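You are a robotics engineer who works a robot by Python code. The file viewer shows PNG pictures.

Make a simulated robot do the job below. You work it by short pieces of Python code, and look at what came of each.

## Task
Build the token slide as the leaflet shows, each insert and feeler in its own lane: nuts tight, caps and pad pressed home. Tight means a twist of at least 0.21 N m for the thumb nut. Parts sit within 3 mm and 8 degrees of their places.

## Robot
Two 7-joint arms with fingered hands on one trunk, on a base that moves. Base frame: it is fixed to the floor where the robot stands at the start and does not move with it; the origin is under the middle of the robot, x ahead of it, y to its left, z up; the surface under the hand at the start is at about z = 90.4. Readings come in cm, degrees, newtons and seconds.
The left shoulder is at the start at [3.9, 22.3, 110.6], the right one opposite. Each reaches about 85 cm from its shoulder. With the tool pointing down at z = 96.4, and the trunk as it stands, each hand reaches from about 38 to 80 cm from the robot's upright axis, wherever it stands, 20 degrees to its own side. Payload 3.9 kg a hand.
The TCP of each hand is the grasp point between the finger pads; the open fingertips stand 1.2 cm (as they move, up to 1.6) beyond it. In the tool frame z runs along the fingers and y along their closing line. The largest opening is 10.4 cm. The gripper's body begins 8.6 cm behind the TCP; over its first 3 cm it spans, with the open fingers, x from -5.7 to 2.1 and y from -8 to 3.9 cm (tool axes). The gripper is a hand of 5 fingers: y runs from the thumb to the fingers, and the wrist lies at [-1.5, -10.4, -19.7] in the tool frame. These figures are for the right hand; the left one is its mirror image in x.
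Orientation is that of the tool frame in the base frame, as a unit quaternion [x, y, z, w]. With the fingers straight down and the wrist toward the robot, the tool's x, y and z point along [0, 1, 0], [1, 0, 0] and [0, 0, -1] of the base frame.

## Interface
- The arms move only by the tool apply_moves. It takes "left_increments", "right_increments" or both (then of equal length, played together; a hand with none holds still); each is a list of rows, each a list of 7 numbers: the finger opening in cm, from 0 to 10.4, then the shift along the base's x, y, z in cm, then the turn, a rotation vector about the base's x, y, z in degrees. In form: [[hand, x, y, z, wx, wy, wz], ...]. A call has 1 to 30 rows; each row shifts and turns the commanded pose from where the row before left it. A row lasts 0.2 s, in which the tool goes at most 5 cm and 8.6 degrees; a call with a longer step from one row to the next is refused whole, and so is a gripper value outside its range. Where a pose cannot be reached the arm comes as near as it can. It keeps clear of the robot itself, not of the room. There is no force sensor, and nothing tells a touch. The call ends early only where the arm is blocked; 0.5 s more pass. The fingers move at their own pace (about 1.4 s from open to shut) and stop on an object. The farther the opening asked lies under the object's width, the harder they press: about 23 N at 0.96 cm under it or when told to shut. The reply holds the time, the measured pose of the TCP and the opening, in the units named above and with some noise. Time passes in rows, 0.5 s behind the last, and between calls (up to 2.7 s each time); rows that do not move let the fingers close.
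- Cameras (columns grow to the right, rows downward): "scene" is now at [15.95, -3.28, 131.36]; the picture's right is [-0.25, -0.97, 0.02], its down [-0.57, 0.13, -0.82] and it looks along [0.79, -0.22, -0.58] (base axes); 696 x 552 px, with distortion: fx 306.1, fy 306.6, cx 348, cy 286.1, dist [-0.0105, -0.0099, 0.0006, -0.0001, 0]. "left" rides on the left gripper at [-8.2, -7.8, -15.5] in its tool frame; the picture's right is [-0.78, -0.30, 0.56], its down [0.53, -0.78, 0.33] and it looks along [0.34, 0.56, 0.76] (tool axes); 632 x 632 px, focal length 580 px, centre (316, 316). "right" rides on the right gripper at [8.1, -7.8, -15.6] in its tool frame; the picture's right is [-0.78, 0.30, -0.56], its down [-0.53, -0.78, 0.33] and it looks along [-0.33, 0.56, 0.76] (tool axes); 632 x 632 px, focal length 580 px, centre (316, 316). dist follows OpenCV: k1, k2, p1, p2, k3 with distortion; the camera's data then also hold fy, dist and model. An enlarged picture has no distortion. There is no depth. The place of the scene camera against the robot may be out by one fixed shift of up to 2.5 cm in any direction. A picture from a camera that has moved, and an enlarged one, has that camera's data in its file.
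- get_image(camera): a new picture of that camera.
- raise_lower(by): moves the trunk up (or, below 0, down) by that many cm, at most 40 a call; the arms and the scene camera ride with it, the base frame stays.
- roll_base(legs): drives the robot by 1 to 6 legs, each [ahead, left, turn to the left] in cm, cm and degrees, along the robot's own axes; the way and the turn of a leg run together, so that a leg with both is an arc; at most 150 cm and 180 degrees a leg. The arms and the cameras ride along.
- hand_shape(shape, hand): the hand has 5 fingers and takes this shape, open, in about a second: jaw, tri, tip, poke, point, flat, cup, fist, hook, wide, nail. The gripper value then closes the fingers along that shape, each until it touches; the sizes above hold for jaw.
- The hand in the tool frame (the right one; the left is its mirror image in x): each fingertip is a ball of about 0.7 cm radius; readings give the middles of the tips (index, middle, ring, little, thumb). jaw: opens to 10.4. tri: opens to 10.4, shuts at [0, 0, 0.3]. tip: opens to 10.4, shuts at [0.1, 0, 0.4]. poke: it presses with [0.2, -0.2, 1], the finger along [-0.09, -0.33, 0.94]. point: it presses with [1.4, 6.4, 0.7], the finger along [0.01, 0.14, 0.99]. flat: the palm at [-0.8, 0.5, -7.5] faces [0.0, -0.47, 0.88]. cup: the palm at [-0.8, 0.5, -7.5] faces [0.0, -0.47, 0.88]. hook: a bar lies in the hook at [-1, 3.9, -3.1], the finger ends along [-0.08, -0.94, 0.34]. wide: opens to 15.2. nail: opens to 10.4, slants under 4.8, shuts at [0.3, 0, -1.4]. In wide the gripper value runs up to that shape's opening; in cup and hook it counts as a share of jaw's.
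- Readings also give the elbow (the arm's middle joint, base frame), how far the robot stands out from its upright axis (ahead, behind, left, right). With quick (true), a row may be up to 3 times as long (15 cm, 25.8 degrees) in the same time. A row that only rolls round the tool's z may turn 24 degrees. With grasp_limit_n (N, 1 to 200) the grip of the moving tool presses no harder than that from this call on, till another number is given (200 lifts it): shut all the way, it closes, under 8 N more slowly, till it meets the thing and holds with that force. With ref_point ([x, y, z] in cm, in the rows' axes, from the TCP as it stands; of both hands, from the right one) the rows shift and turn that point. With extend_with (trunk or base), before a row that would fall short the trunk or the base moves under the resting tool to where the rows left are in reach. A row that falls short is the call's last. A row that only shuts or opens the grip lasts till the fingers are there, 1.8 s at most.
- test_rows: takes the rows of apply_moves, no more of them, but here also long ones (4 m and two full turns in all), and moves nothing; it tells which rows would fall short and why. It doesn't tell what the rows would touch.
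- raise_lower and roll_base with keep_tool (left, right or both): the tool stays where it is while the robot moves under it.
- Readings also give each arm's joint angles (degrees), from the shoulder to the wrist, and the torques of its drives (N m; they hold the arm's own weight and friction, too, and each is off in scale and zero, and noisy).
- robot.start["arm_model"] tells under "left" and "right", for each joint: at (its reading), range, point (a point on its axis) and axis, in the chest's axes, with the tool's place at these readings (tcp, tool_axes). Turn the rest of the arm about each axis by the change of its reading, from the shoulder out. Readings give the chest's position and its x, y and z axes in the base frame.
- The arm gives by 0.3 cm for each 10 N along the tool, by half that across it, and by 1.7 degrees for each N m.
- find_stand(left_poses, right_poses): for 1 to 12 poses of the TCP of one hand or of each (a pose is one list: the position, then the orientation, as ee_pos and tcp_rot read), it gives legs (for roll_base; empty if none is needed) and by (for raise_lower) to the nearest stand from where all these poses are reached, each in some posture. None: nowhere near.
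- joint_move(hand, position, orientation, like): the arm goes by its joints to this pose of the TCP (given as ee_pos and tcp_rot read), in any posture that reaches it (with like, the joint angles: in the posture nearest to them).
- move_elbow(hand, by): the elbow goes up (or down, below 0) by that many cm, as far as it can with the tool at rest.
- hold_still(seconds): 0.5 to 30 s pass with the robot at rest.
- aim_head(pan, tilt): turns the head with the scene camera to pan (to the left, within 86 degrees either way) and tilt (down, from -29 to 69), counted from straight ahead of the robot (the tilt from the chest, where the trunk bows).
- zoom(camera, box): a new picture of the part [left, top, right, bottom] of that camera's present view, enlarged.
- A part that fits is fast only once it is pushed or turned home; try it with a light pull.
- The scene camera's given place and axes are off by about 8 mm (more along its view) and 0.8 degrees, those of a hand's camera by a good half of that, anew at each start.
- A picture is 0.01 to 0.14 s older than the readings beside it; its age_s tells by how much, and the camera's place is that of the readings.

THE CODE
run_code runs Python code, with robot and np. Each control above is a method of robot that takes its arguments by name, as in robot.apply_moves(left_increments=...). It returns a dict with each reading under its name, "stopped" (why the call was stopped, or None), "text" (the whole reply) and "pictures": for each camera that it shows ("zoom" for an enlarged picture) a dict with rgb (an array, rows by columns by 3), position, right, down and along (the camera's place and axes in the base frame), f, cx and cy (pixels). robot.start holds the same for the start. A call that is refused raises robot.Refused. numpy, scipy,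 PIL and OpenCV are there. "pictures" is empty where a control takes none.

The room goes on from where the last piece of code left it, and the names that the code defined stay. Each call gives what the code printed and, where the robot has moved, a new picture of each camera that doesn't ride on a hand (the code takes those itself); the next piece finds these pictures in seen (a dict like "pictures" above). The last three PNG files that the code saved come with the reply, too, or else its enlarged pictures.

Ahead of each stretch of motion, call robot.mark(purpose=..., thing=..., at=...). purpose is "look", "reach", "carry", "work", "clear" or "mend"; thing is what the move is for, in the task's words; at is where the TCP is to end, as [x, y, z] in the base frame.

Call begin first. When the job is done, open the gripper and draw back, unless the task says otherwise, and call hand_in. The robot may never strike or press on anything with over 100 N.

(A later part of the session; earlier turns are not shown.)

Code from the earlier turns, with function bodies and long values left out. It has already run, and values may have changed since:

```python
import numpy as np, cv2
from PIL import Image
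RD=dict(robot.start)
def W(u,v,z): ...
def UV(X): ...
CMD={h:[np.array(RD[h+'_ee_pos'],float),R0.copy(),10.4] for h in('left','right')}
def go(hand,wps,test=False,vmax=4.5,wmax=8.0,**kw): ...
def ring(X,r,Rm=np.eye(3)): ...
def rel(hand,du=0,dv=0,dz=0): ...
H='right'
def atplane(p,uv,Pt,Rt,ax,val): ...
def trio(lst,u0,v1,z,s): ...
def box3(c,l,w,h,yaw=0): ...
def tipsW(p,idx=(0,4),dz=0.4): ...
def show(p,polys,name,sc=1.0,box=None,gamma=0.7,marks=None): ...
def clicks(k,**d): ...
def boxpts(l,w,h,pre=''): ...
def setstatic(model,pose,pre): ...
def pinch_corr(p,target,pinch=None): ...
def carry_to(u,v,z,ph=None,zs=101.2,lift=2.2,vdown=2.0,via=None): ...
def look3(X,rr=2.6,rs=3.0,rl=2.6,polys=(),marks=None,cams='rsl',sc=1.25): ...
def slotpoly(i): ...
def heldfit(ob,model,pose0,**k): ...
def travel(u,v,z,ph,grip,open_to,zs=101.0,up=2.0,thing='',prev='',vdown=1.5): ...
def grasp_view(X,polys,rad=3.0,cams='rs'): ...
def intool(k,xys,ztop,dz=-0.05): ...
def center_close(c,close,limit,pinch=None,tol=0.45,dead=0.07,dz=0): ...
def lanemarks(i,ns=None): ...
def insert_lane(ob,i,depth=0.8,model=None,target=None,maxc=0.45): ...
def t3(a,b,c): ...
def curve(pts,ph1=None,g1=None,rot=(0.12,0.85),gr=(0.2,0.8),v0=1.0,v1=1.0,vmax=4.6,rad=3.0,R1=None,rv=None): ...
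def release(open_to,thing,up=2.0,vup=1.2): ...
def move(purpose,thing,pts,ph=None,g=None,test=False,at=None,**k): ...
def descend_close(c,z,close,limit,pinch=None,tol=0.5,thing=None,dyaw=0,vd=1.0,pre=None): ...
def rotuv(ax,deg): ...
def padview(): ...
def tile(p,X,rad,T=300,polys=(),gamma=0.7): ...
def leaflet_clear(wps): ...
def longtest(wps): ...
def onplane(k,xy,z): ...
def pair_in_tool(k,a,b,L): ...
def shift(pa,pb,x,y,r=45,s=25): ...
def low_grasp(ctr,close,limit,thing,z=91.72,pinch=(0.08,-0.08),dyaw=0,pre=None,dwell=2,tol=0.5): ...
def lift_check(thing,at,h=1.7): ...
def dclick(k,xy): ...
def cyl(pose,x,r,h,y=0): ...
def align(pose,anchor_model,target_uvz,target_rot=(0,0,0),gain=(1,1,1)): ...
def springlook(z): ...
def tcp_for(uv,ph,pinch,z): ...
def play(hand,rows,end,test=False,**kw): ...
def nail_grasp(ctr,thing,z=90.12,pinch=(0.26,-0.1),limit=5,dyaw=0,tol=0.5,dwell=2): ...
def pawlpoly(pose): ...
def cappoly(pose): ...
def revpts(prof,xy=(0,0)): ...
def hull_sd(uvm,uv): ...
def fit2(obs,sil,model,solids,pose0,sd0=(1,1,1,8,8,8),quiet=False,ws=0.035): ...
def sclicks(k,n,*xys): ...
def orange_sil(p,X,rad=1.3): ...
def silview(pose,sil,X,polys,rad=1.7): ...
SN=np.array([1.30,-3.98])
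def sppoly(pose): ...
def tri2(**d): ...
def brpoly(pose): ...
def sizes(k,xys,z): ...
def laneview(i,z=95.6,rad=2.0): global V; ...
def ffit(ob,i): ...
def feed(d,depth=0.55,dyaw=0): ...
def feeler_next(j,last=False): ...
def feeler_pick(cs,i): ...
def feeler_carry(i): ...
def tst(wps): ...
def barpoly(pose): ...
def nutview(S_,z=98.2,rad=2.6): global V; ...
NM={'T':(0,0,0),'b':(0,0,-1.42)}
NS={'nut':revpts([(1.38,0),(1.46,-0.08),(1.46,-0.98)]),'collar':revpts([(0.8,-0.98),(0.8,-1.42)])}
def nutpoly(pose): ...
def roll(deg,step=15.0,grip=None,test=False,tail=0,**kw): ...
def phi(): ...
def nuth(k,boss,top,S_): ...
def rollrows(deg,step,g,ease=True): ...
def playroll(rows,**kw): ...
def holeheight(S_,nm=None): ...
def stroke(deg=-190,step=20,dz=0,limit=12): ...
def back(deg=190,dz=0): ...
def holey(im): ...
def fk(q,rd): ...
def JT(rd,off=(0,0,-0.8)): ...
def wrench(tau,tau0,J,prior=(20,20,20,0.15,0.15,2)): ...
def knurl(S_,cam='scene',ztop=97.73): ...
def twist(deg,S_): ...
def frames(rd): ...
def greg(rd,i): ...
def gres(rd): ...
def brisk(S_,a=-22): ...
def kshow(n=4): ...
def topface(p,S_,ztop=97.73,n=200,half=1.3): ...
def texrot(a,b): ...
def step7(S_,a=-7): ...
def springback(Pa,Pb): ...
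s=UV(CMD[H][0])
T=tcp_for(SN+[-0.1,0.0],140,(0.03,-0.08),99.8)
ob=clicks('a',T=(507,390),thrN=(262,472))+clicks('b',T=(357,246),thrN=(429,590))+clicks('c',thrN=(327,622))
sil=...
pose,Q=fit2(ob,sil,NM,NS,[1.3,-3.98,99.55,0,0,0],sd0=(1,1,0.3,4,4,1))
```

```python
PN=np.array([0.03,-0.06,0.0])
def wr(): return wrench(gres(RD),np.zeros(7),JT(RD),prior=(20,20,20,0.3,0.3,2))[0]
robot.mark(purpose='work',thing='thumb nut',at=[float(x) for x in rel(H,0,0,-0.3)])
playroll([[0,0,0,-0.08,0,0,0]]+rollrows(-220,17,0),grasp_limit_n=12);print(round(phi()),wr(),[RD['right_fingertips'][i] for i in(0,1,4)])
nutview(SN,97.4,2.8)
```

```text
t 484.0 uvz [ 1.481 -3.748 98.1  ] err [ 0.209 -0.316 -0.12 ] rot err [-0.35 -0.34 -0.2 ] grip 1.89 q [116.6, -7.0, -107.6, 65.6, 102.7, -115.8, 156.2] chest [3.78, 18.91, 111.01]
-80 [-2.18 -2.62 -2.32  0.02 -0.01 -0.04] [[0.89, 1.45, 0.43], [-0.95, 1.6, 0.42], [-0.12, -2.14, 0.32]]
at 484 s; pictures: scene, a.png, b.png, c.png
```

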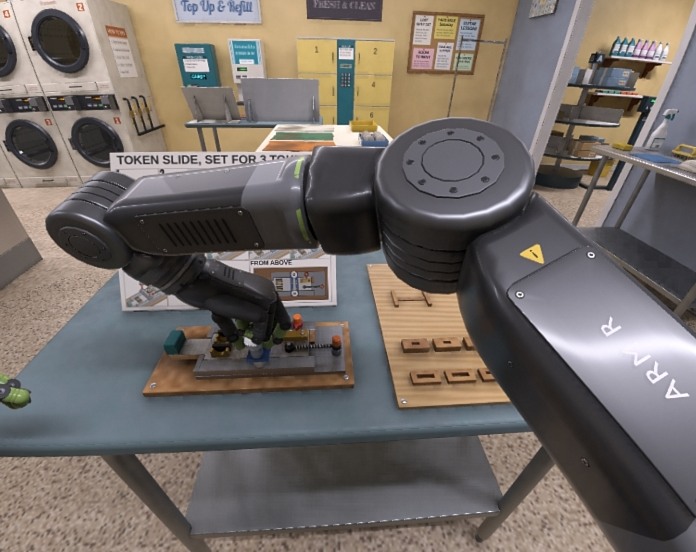

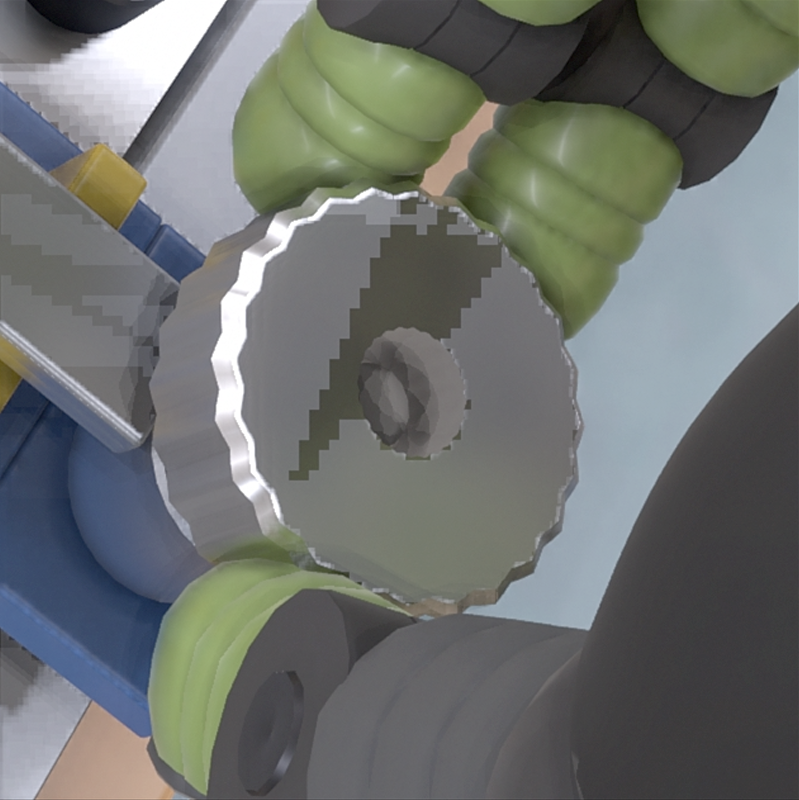

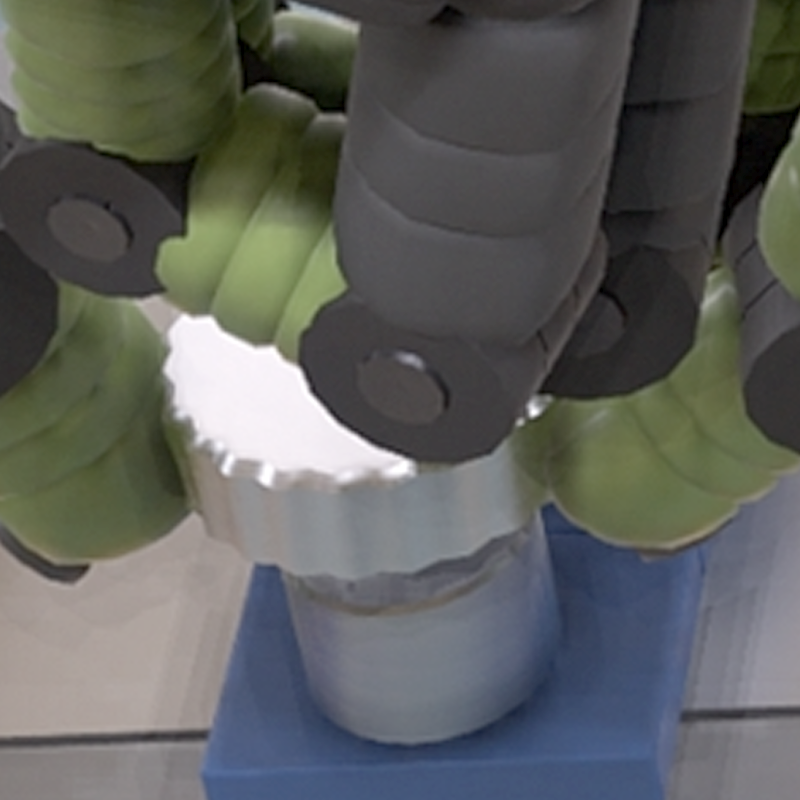

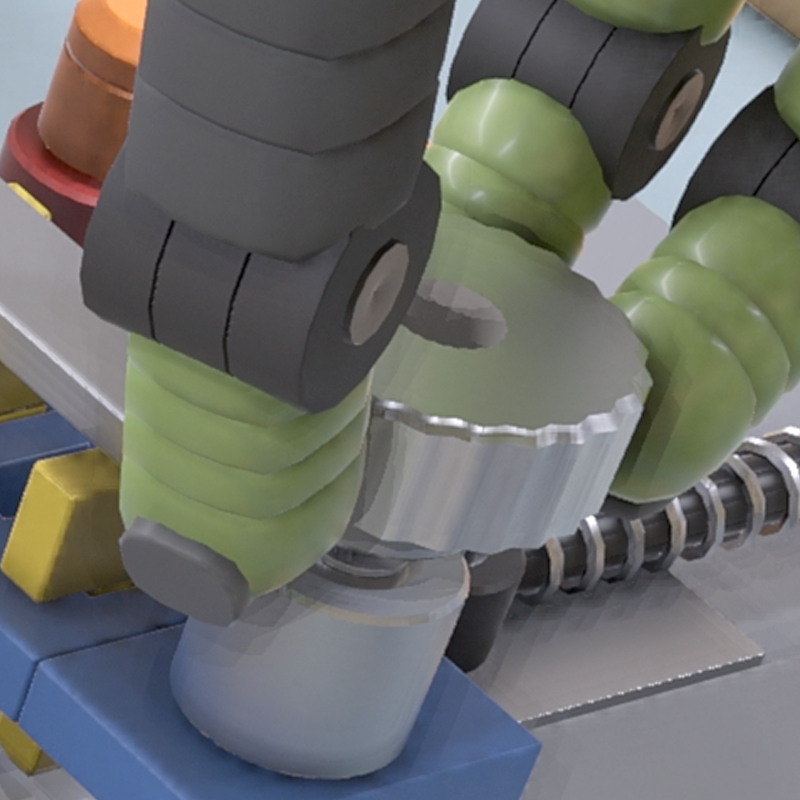

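```python
TOT=220
back(220,dz=-0.05);nutview(SN,97.4,2.8)
```

```text
t 488.4 uvz [ 1.314 -3.985 97.88 ] err [-0.007 -0.231 -0.29 ] rot err [-0.04  0.11 -0.04] grip 4.23 q [96.7, 14.0, -76.8, 64.6, 121.3, -93.3, -73.6] chest [3.66, 18.64, 111.02]
at 488 s; pictures: scene, a.png, b.png, c.png
```

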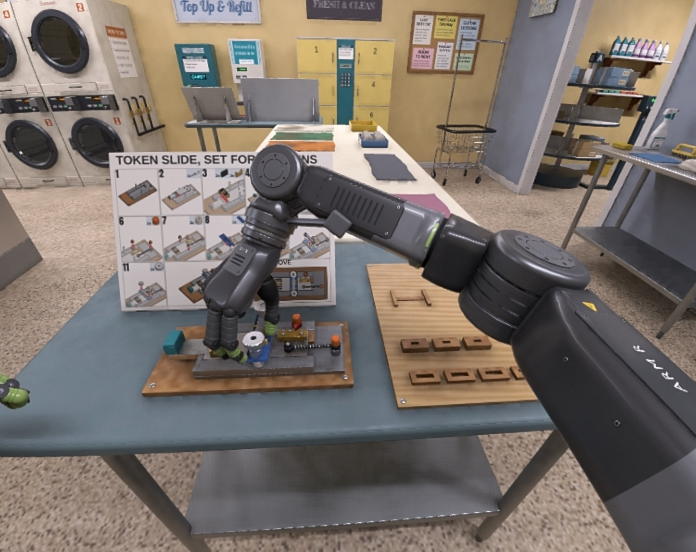

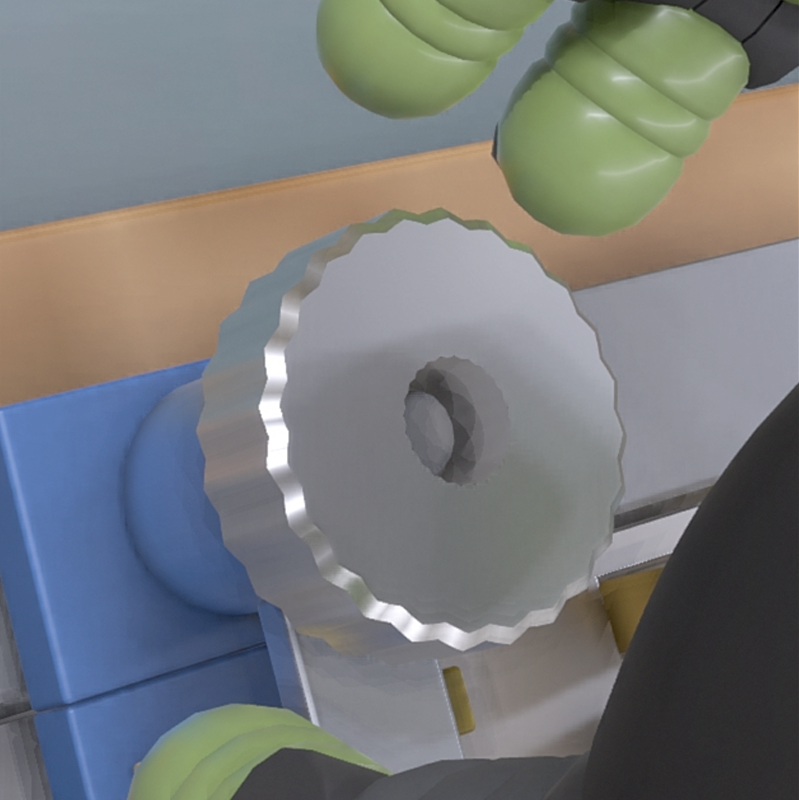

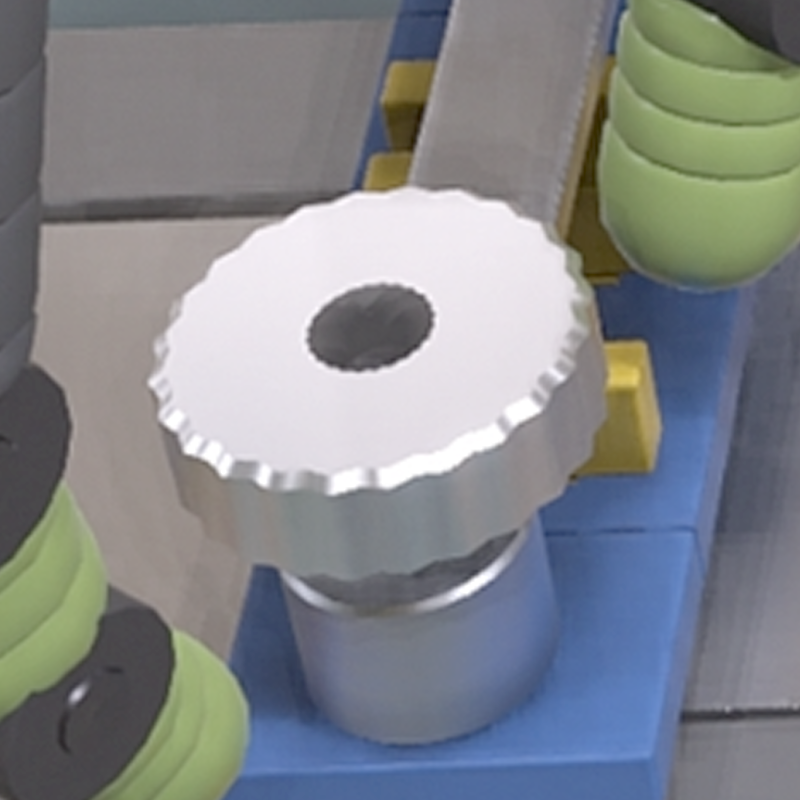

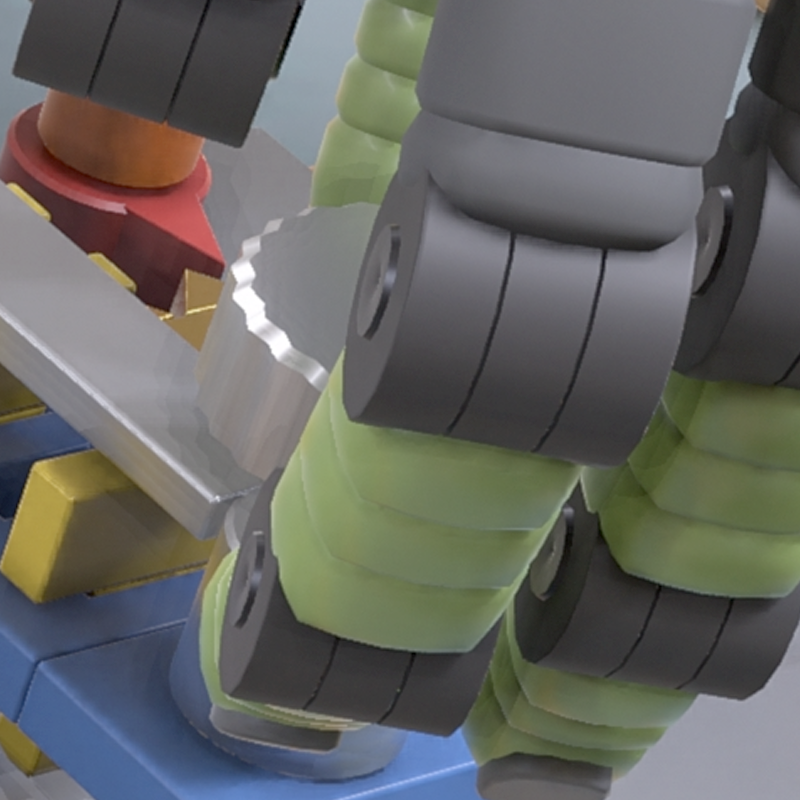

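```python
c=intool('a',[(457,421)],98.2,dz=0.0)[0]
NIM=[holeheight(SN)]
for k in range(4):
    playroll([[0,0,0,0,0,0,0]]+rollrows(-210,18,0),grasp_limit_n=12);TOT+=210;w=wr();f=RD['right_fingertips'];print(TOT,w,[f[i] for i in(0,1,4)])
    if w[5]<-0.25 or abs(f[4][0])>0.4 or np.hypot(w[0],w[1])>13: print('stop');break
    back(210,dz=-0.045);NIM.append(holeheight(SN))
Image.fromarray(np.hstack([NIM[0],NIM[-2],NIM[-1]])).save('d.png');nutview(SN,97.2,2.8);Image.open('d.png').save('d.png')
```

```text
in tool [[-0.02, -0.18, -0.03]] mean [-0.02 -0.18 -0.03]
t 492.7 uvz [ 1.385 -3.777 98.03 ] err [ 0.188 -0.212 -0.14 ] rot err [-0.11 -0.12 -0.1 ] grip 1.99 q [115.5, -4.4, -104.0, 71.5, 96.0, -115.1, 150.1] chest [3.79, 18.86, 110.91]
430 [-1.5  -2.92  0.77 -0.24  0.28 -0.14] [[0.86, 1.63, 0.34], [-0.81, 1.64, 0.35], [-0.01, -1.96, 0.38]]
t 497.4 uvz [ 1.248 -3.855 97.98 ] err [ 0.133 -0.191 -0.145] rot err [ 0.15 -0.07 -0.04] grip 4.28 q [96.8, 14.1, -76.9, 64.6, 121.3, -93.2, -73.7] chest [3.73, 18.69, 110.76]
t 501.6 uvz [ 1.467 -3.884 97.87 ] err [ 0.068 -0.272 -0.255] rot err [-0.23 -0.02  0.01] grip 1.95 q [115.3, -4.3, -103.9, 71.5, 95.8, -115.2, 150.1] chest [3.69, 18.86, 110.84]
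640 [-1.18 -1.88 -0.65  0.01  0.2  -0.11] [[0.87, 1.64, 0.41], [-0.87, 1.57, 0.48], [0.09, -2.06, 0.35]]
t 505.5 uvz [ 1.329 -4.013 98.02 ] err [-0.037 -0.241 -0.06 ] rot err [0.25 0.33 0.11] grip 4.21 q [96.3, 14.1, -76.3, 64.6, 121.2, -93.6, -73.9] chest [3.61, 18.75, 110.95]
t 509.5 uvz [ 1.442 -3.807 97.8  ] err [ 0.148 -0.262 -0.28 ] rot err [-0.32 -0.26  0.01] grip 2.03 q [113.9, -4.5, -103.5, 71.3, 94.4, -115.4, 150.2] chest [3.4, 18.78, 111.39]
850 [-1.37 -3.14 -1.01 -0.22  0.07 -0.1 ] [[0.82, 1.7, 0.38], [-0.91, 1.68, 0.26], [0.0, -2.04, 0.24]]
t 513.1 uvz [ 1.447 -3.939 97.78 ] err [ 0.013 -0.371 -0.255] rot err [0.25 0.33 0.43] grip 4.34 q [94.8, 13.8, -75.7, 63.9, 120.1, -93.9, -74.6] chest [3.48, 18.66, 111.53]
t 517.0 uvz [ 1.369 -3.801 97.71 ] err [ 0.168 -0.192 -0.325] rot err [-0.09 -0.35  0.47] grip 1.89 q [115.5, -4.3, -104.3, 72.0, 95.8, -114.6, 150.2] chest [3.77, 18.99, 110.92]
1060 [-4.4  -2.2   1.79 -0.24  0.23 -0.2 ] [[0.91, 1.4, 0.33], [-0.9, 1.5, 0.32], [0.24, -1.82, 0.3]]
t 521.1 uvz [ 1.428 -3.789 98.04 ] err [ 0.163 -0.381  0.05 ] rot err [0.18 0.18 0.22] grip 4.43 q [95.8, 13.9, -76.3, 64.2, 120.8, -93.7, -74.3] chest [3.65, 18.68, 111.13]
at 521 s; pictures: scene, b.png, c.png, d.png
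```

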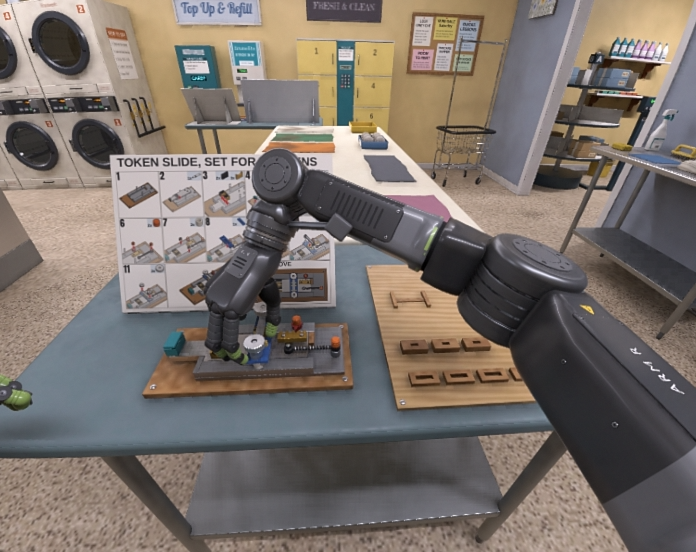

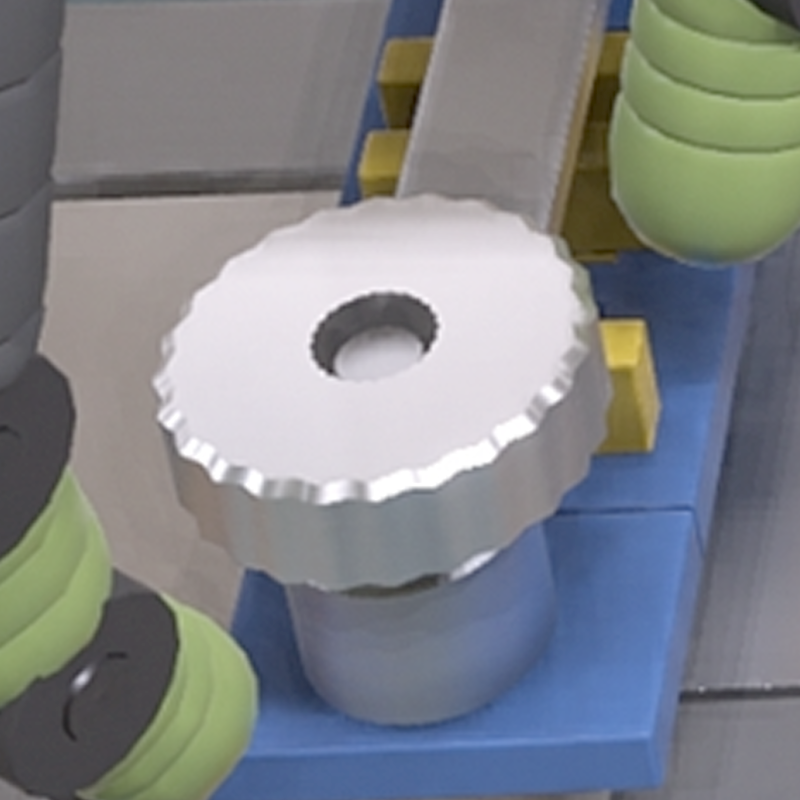

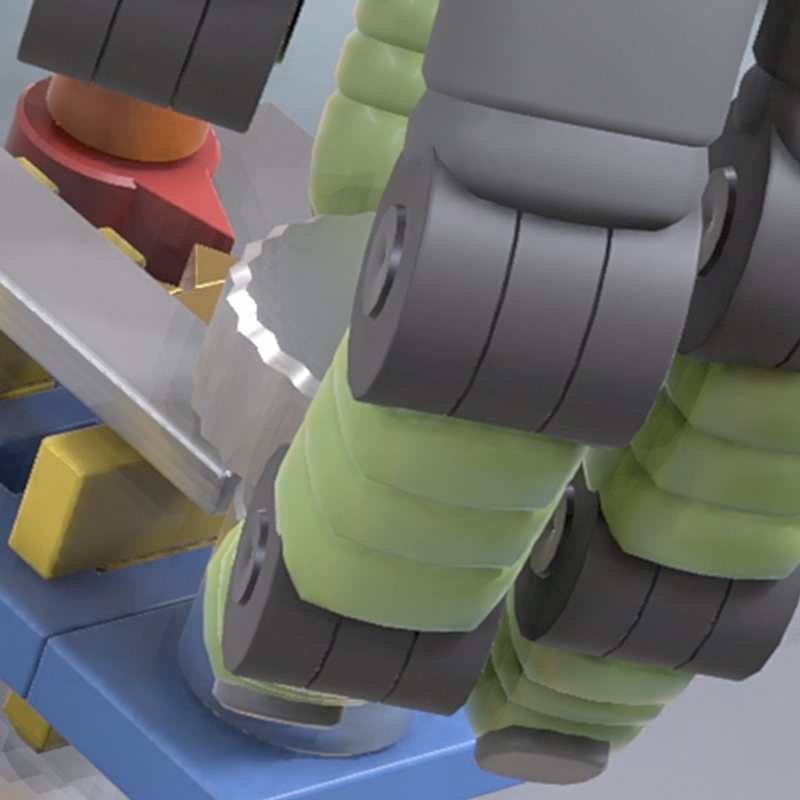

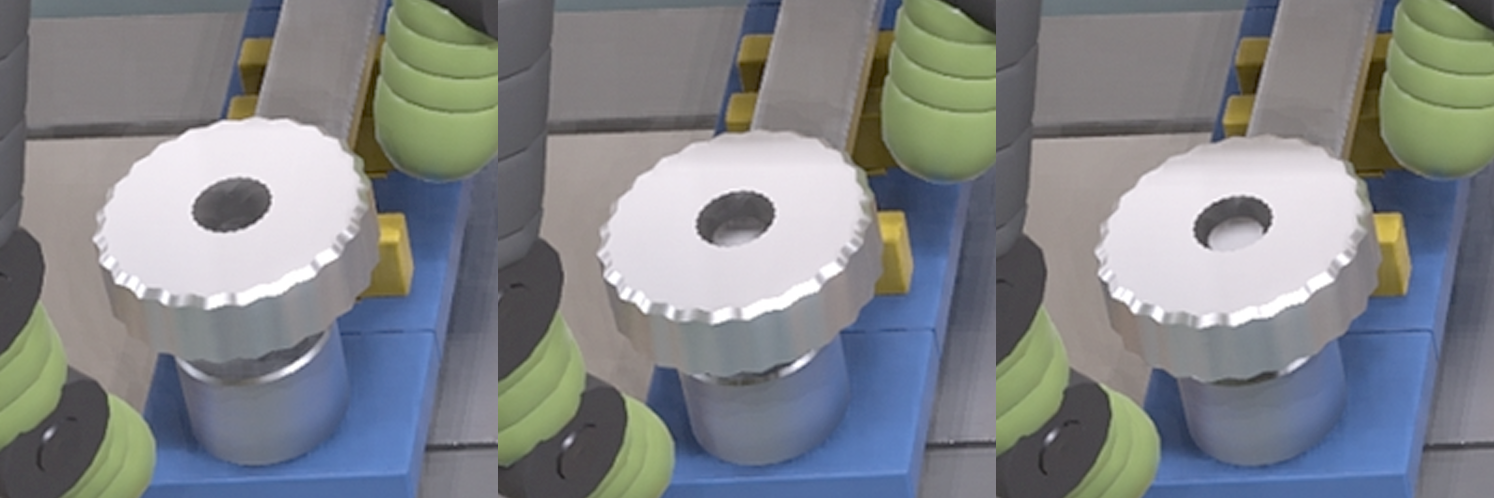

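```python
playroll([[0,0,0,0,0,0,0]]+rollrows(-210,18,0),grasp_limit_n=12);TOT+=210;w=wr();f=RD['right_fingertips'];print(TOT,w,[f[i] for i in(0,1,4)])
back(210,dz=-0.03);nutview(SN,97.2,2.8)
```

```text
t 525.3 uvz [ 1.41  -3.854 97.74 ] err [ 0.108 -0.222 -0.25 ] rot err [-0.01  0.11 -0.1 ] grip 1.97 q [114.1, -4.0, -102.5, 71.6, 94.5, -116.1, 150.4] chest [3.71, 18.87, 110.94]
1270 [-1.3  -2.33  2.38  0.03 -0.03 -0.05] [[0.91, 1.47, 0.36], [-0.82, 1.51, 0.25], [0.0, -1.8, 0.33]]
t 529.2 uvz [ 1.372 -4.024 97.98 ] err [-0.057 -0.281  0.02 ] rot err [0.25 0.33 0.43] grip 4.29 q [96.3, 14.0, -76.8, 64.3, 121.5, -93.5, -74.4] chest [3.51, 18.75, 111.01]
at 529 s; pictures: scene, a.png, b.png, c.png
```

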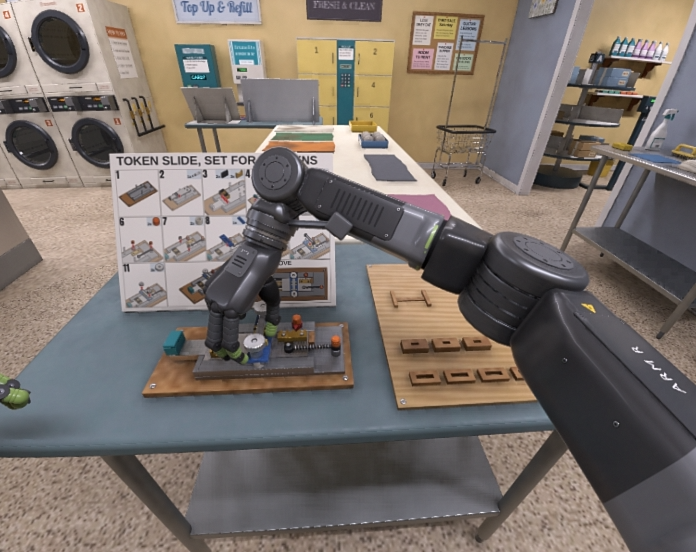

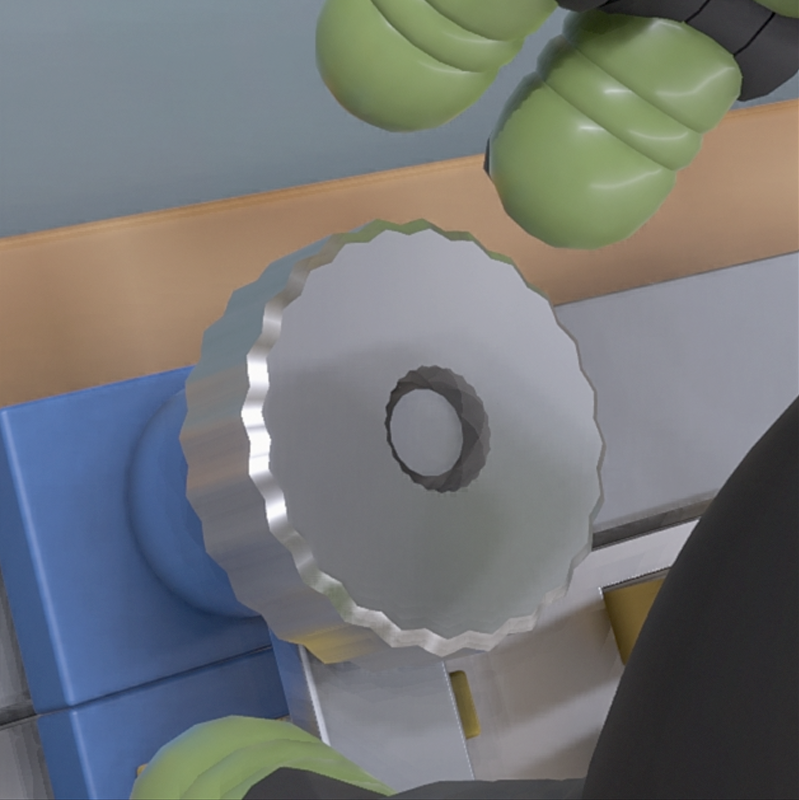

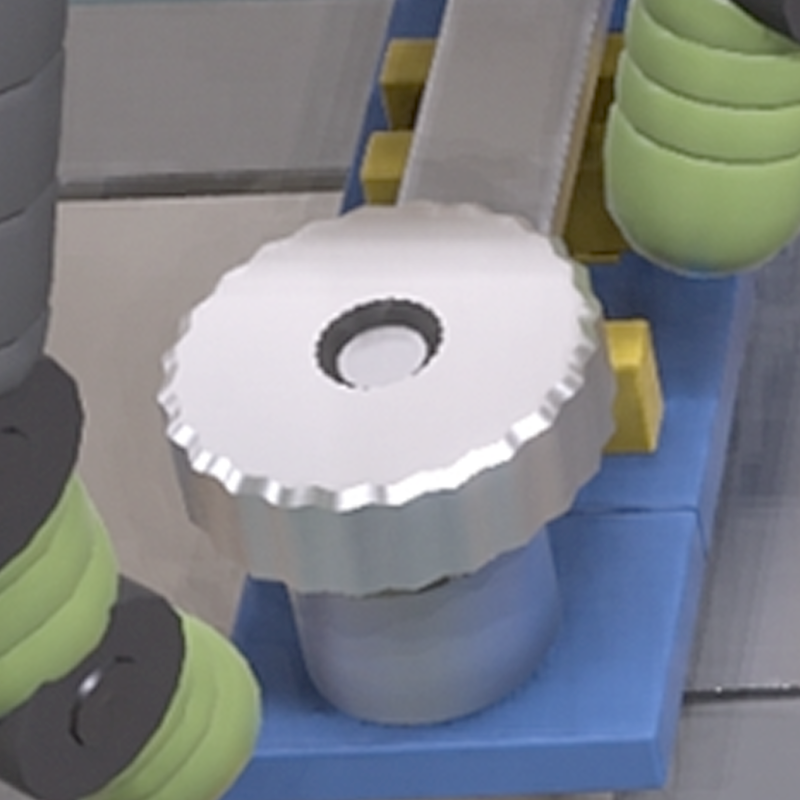

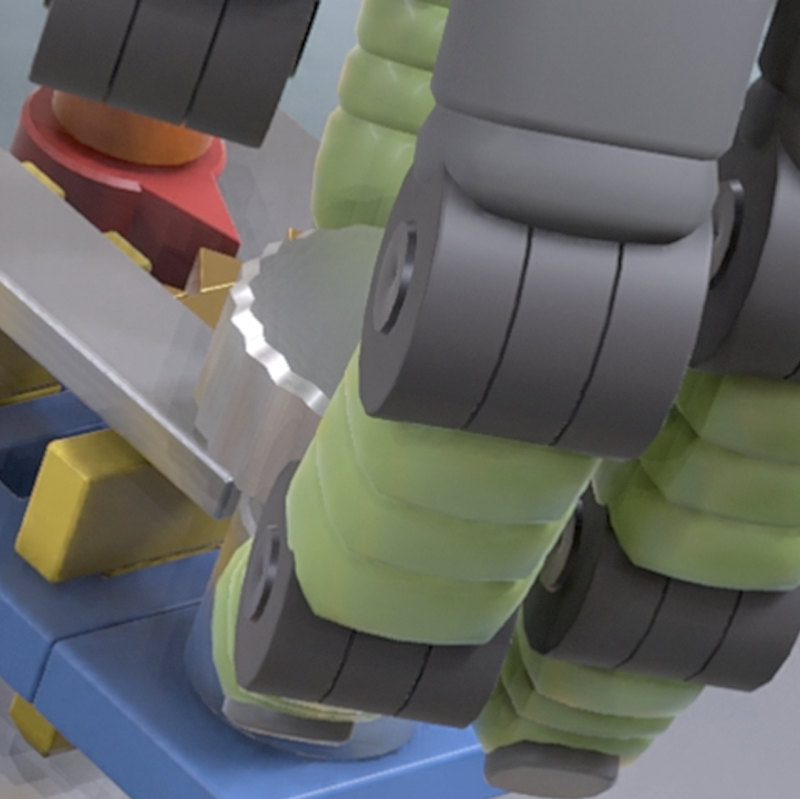

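```python
c=intool('a',[(437,429)],97.83,dz=0.05)[0]
playroll([[0,0,0,0,0,0,0]]*3+rollrows(-140,15,0),grasp_limit_n=200);TOT+=140;w=wr();f=RD['right_fingertips'];print(TOT,round(phi()),w,[f[i] for i in(0,1,4)])
nutview(SN,97.2,2.8)
```

```text
in tool [[-0.01, -0.12, 0.18]] mean [-0.01 -0.12  0.18]
t 533.2 uvz [ 1.203 -3.783 97.81 ] err [ 0.145 -0.054 -0.15 ] rot err [-0.02 -0.16  0.19] grip 1.79 q [113.3, 15.7, -97.6, 103.8, 69.1, -88.8, 99.5] chest [3.51, 18.96, 111.26]
1410 0 [-0.92 -2.81 -0.51 -0.17 -0.16 -0.18] [[0.95, 1.37, 0.31], [-0.98, 1.37, 0.48], [0.18, -1.68, 0.17]]
at 533 s; pictures: scene, a.png, b.png, c.png
```

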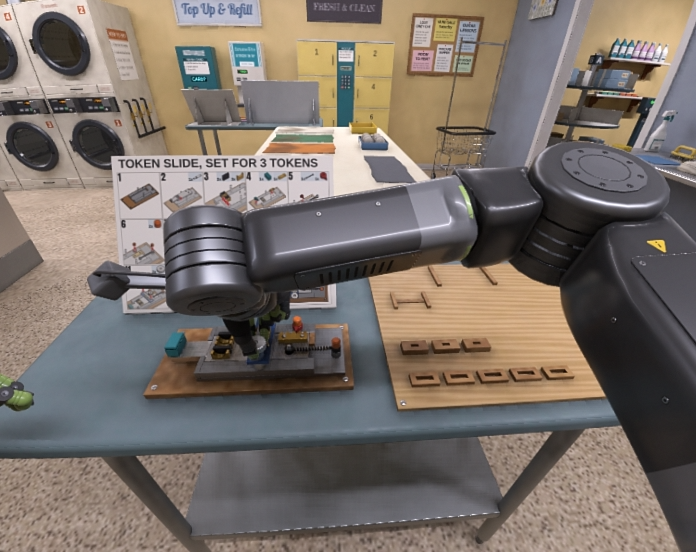

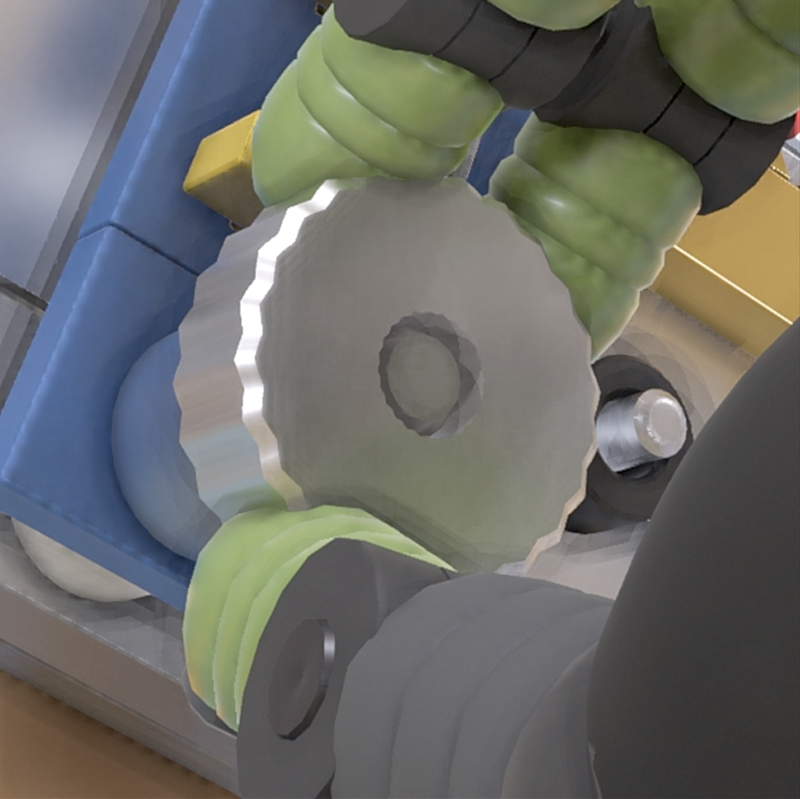

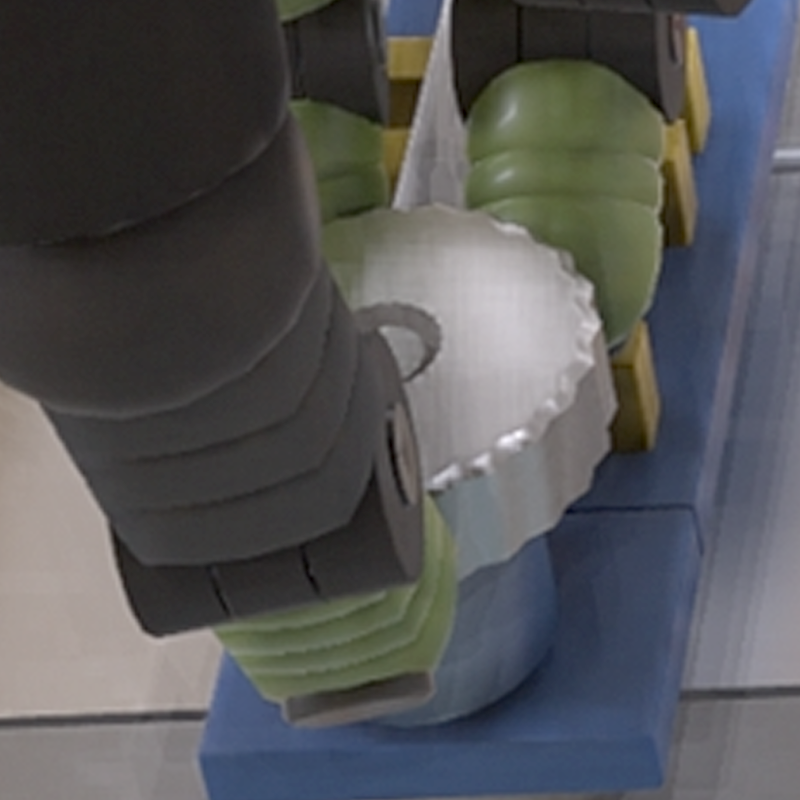

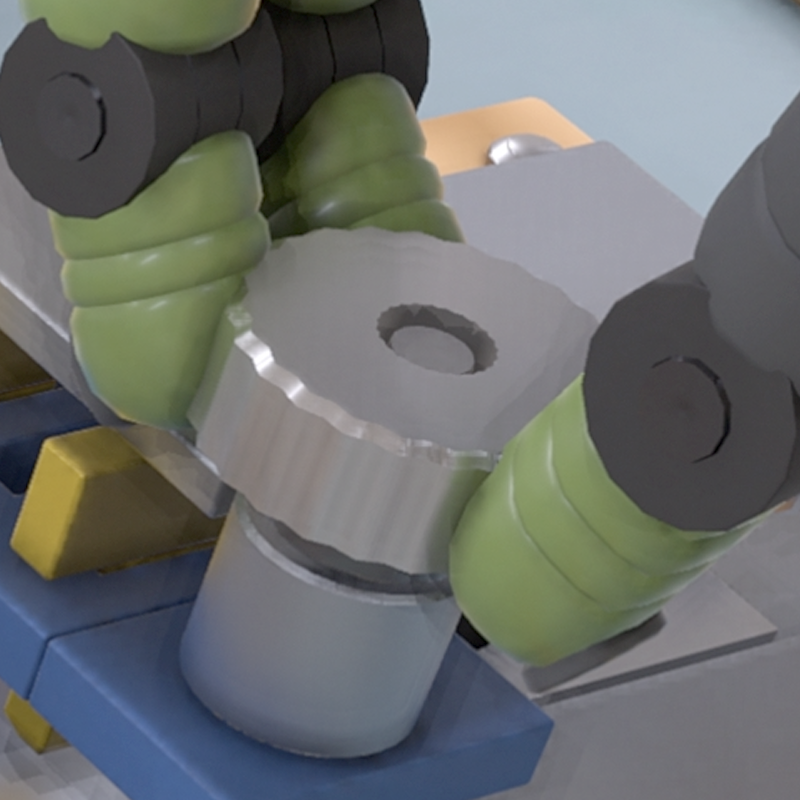

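```python
KR=[knurl(SN,'right',97.76)]
for k in range(2):
    playroll(rollrows(-31,12,0,ease=False));TOT+=31;w=wr();f=RD['right_fingertips'];print(TOT,round(phi()),w,[f[i] for i in(0,1,4)]);KR.append(knurl(SN,'right',97.76))
    if w[5]<-0.36 or f[4][0]<-0.3: break
look3(W(*SN,97.2),rr=2.8,rl=2.8,cams='rl');kshow(3)
```

```text
t 534.4 uvz [ 1.793 -4.146 97.7  ] err [-0.296 -0.543 -0.26 ] rot err [-0.47 -0.08  0.12] grip 1.23 q [115.6, 6.0, -100.2, 93.0, 79.1, -103.4, 124.3] chest [3.54, 18.85, 110.91]
1441 -31 [ 5.51  1.24 -0.8  -0.03 -0.24  0.13] [[0.76, 1.45, 0.39], [-0.82, 0.77, 0.17], [-0.14, -1.55, 0.21]]
t 535.5 uvz [ 2.136 -3.967 97.79 ] err [-0.151 -0.909 -0.17 ] rot err [-0.92 -0.02  0.09] grip 0.36 q [113.2, -2.2, -102.1, 76.6, 90.0, -114.4, 145.3] chest [3.42, 18.6, 111.58]
1472 -62 [ 7.53 11.71  3.78 -0.27  0.16 -0.07] [[1.06, 0.81, 0.42], [-1.41, 0.63, 0.29], [-1.07, -0.04, -0.21]]
at 536 s; pictures: scene, a.png, c.png, d.png
```

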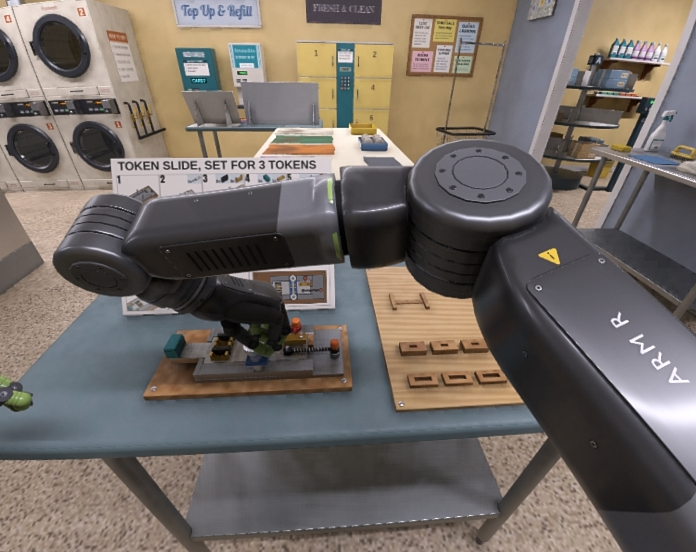

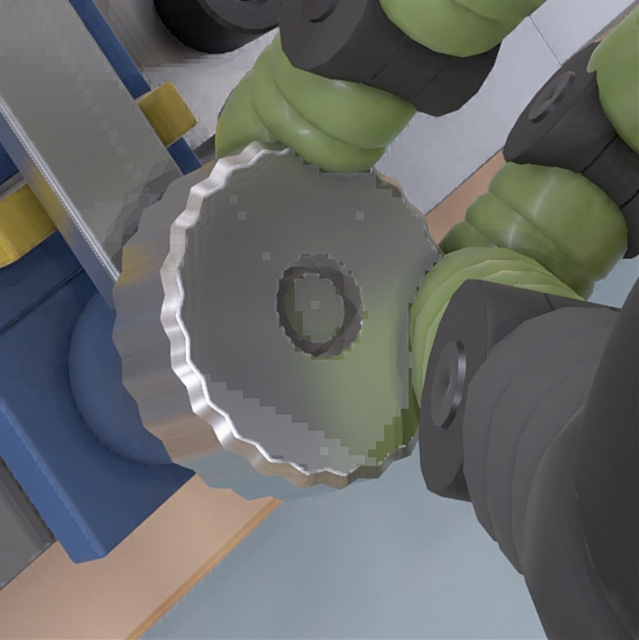

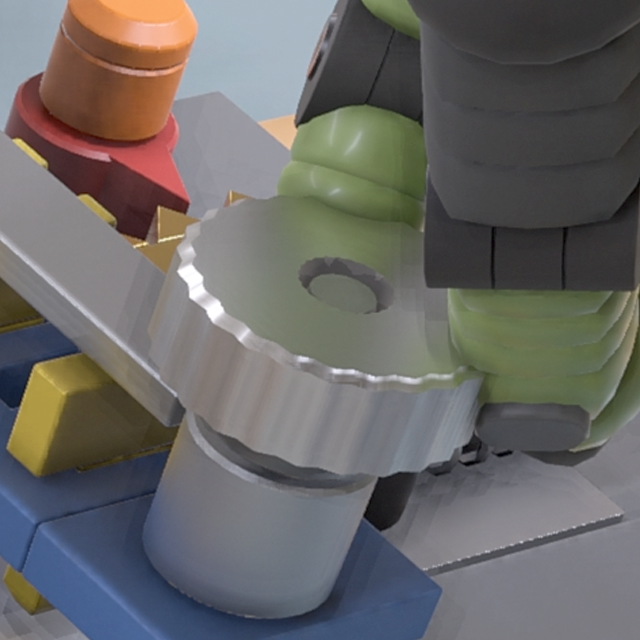

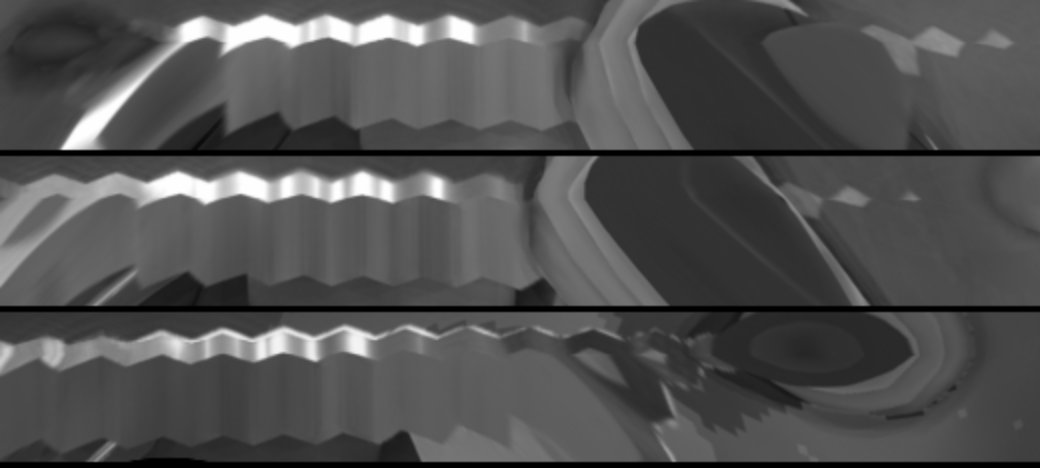

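```python
robot.mark(purpose='mend',thing='thumb nut',at=[float(x) for x in rel(H,0,0,1.6)])
go(H,[(rel(H,0,0,0.25),None,4.3,0.6),(None,None,None),(rel(H,0,0,1.6),None,None,0.7)]);print(wr(),RD['right_fingertips'])
look3(W(1.3,-2,96.5),rr=3.5,rs=5,rl=5);
```

```text
t 536.9 uvz [ 1.46  -3.793 99.44 ] err [ 0.149 -0.279 -0.12 ] rot err [-0.23 -0.03  0.43] grip 4.48 q [114.6, -2.4, -100.7, 75.2, 90.4, -115.3, 143.7] chest [3.37, 18.72, 111.4]
[-0.19 -0.39  0.47  0.08  0.06  0.04] [[0.83, 2.85, 0.36], [-0.87, 2.87, 0.43], [-2.46, -0.69, -5.59], [-3.54, -0.84, -6.17], [0.11, -2.99, 0.29]]
at 537 s; pictures: scene, a.png, b.png, c.png
```

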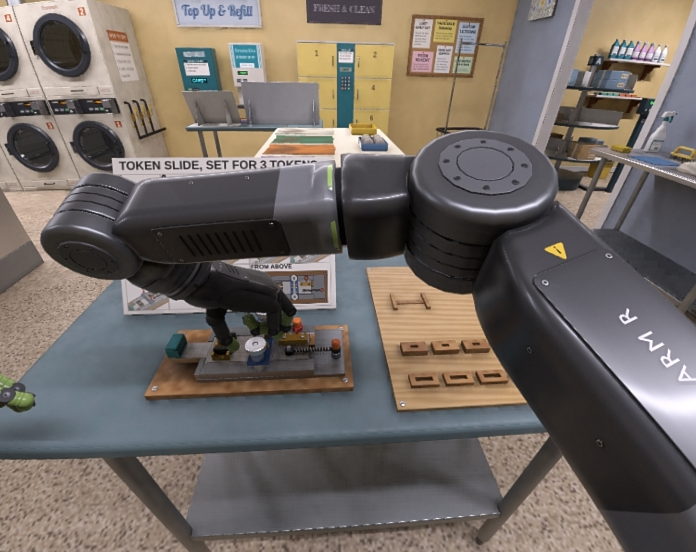

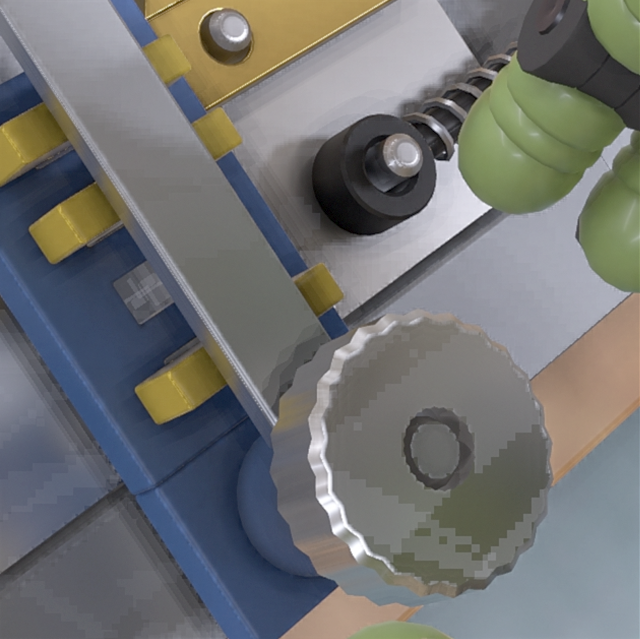

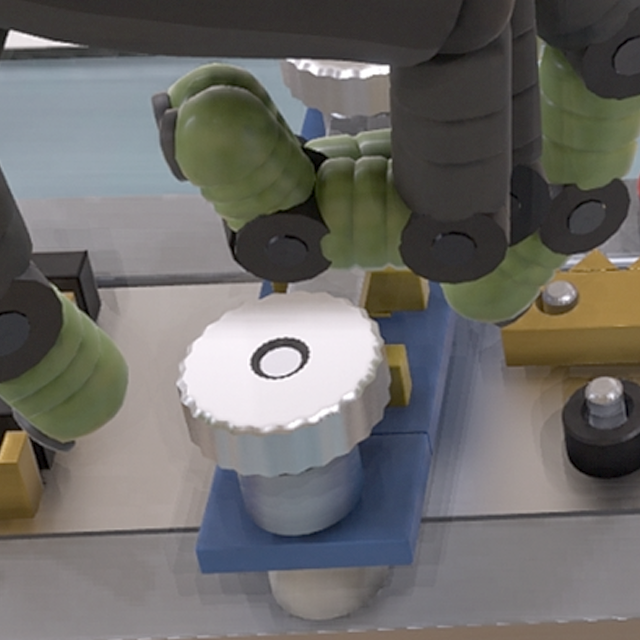

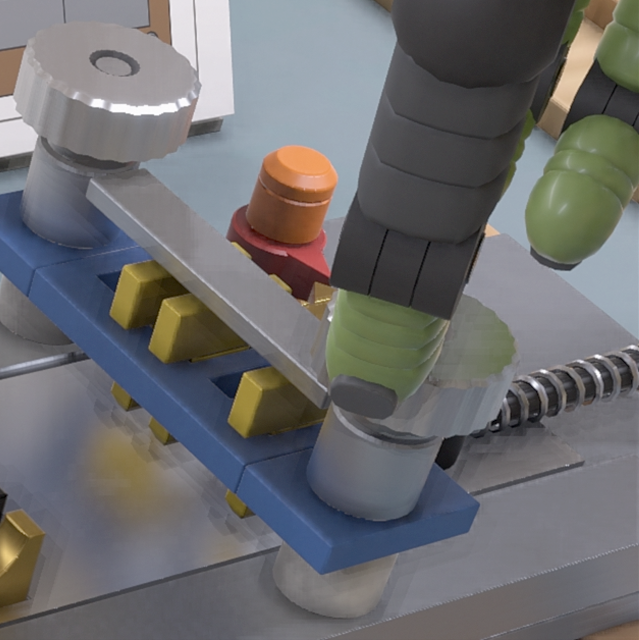

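```python
PN=np.zeros(3)
robot.mark(purpose='reach',thing='thumb nut',at=[float(x) for x in W(*SN,98)])
playroll(rollrows(177,23.5,4.3));print(phi())
nutview(SN,97.7,3.0)
```

```text
t 539.2 uvz [ 1.455 -3.978 99.44 ] err [-0.031 -0.239 -0.12 ] rot err [-0.13  0.1   0.43] grip 4.5 q [95.6, 22.1, -75.6, 78.2, 114.7, -79.1, -47.8] chest [3.58, 18.81, 111.54]
115.00000000000003
at 539 s; pictures: scene, a.png, b.png, c.png
```

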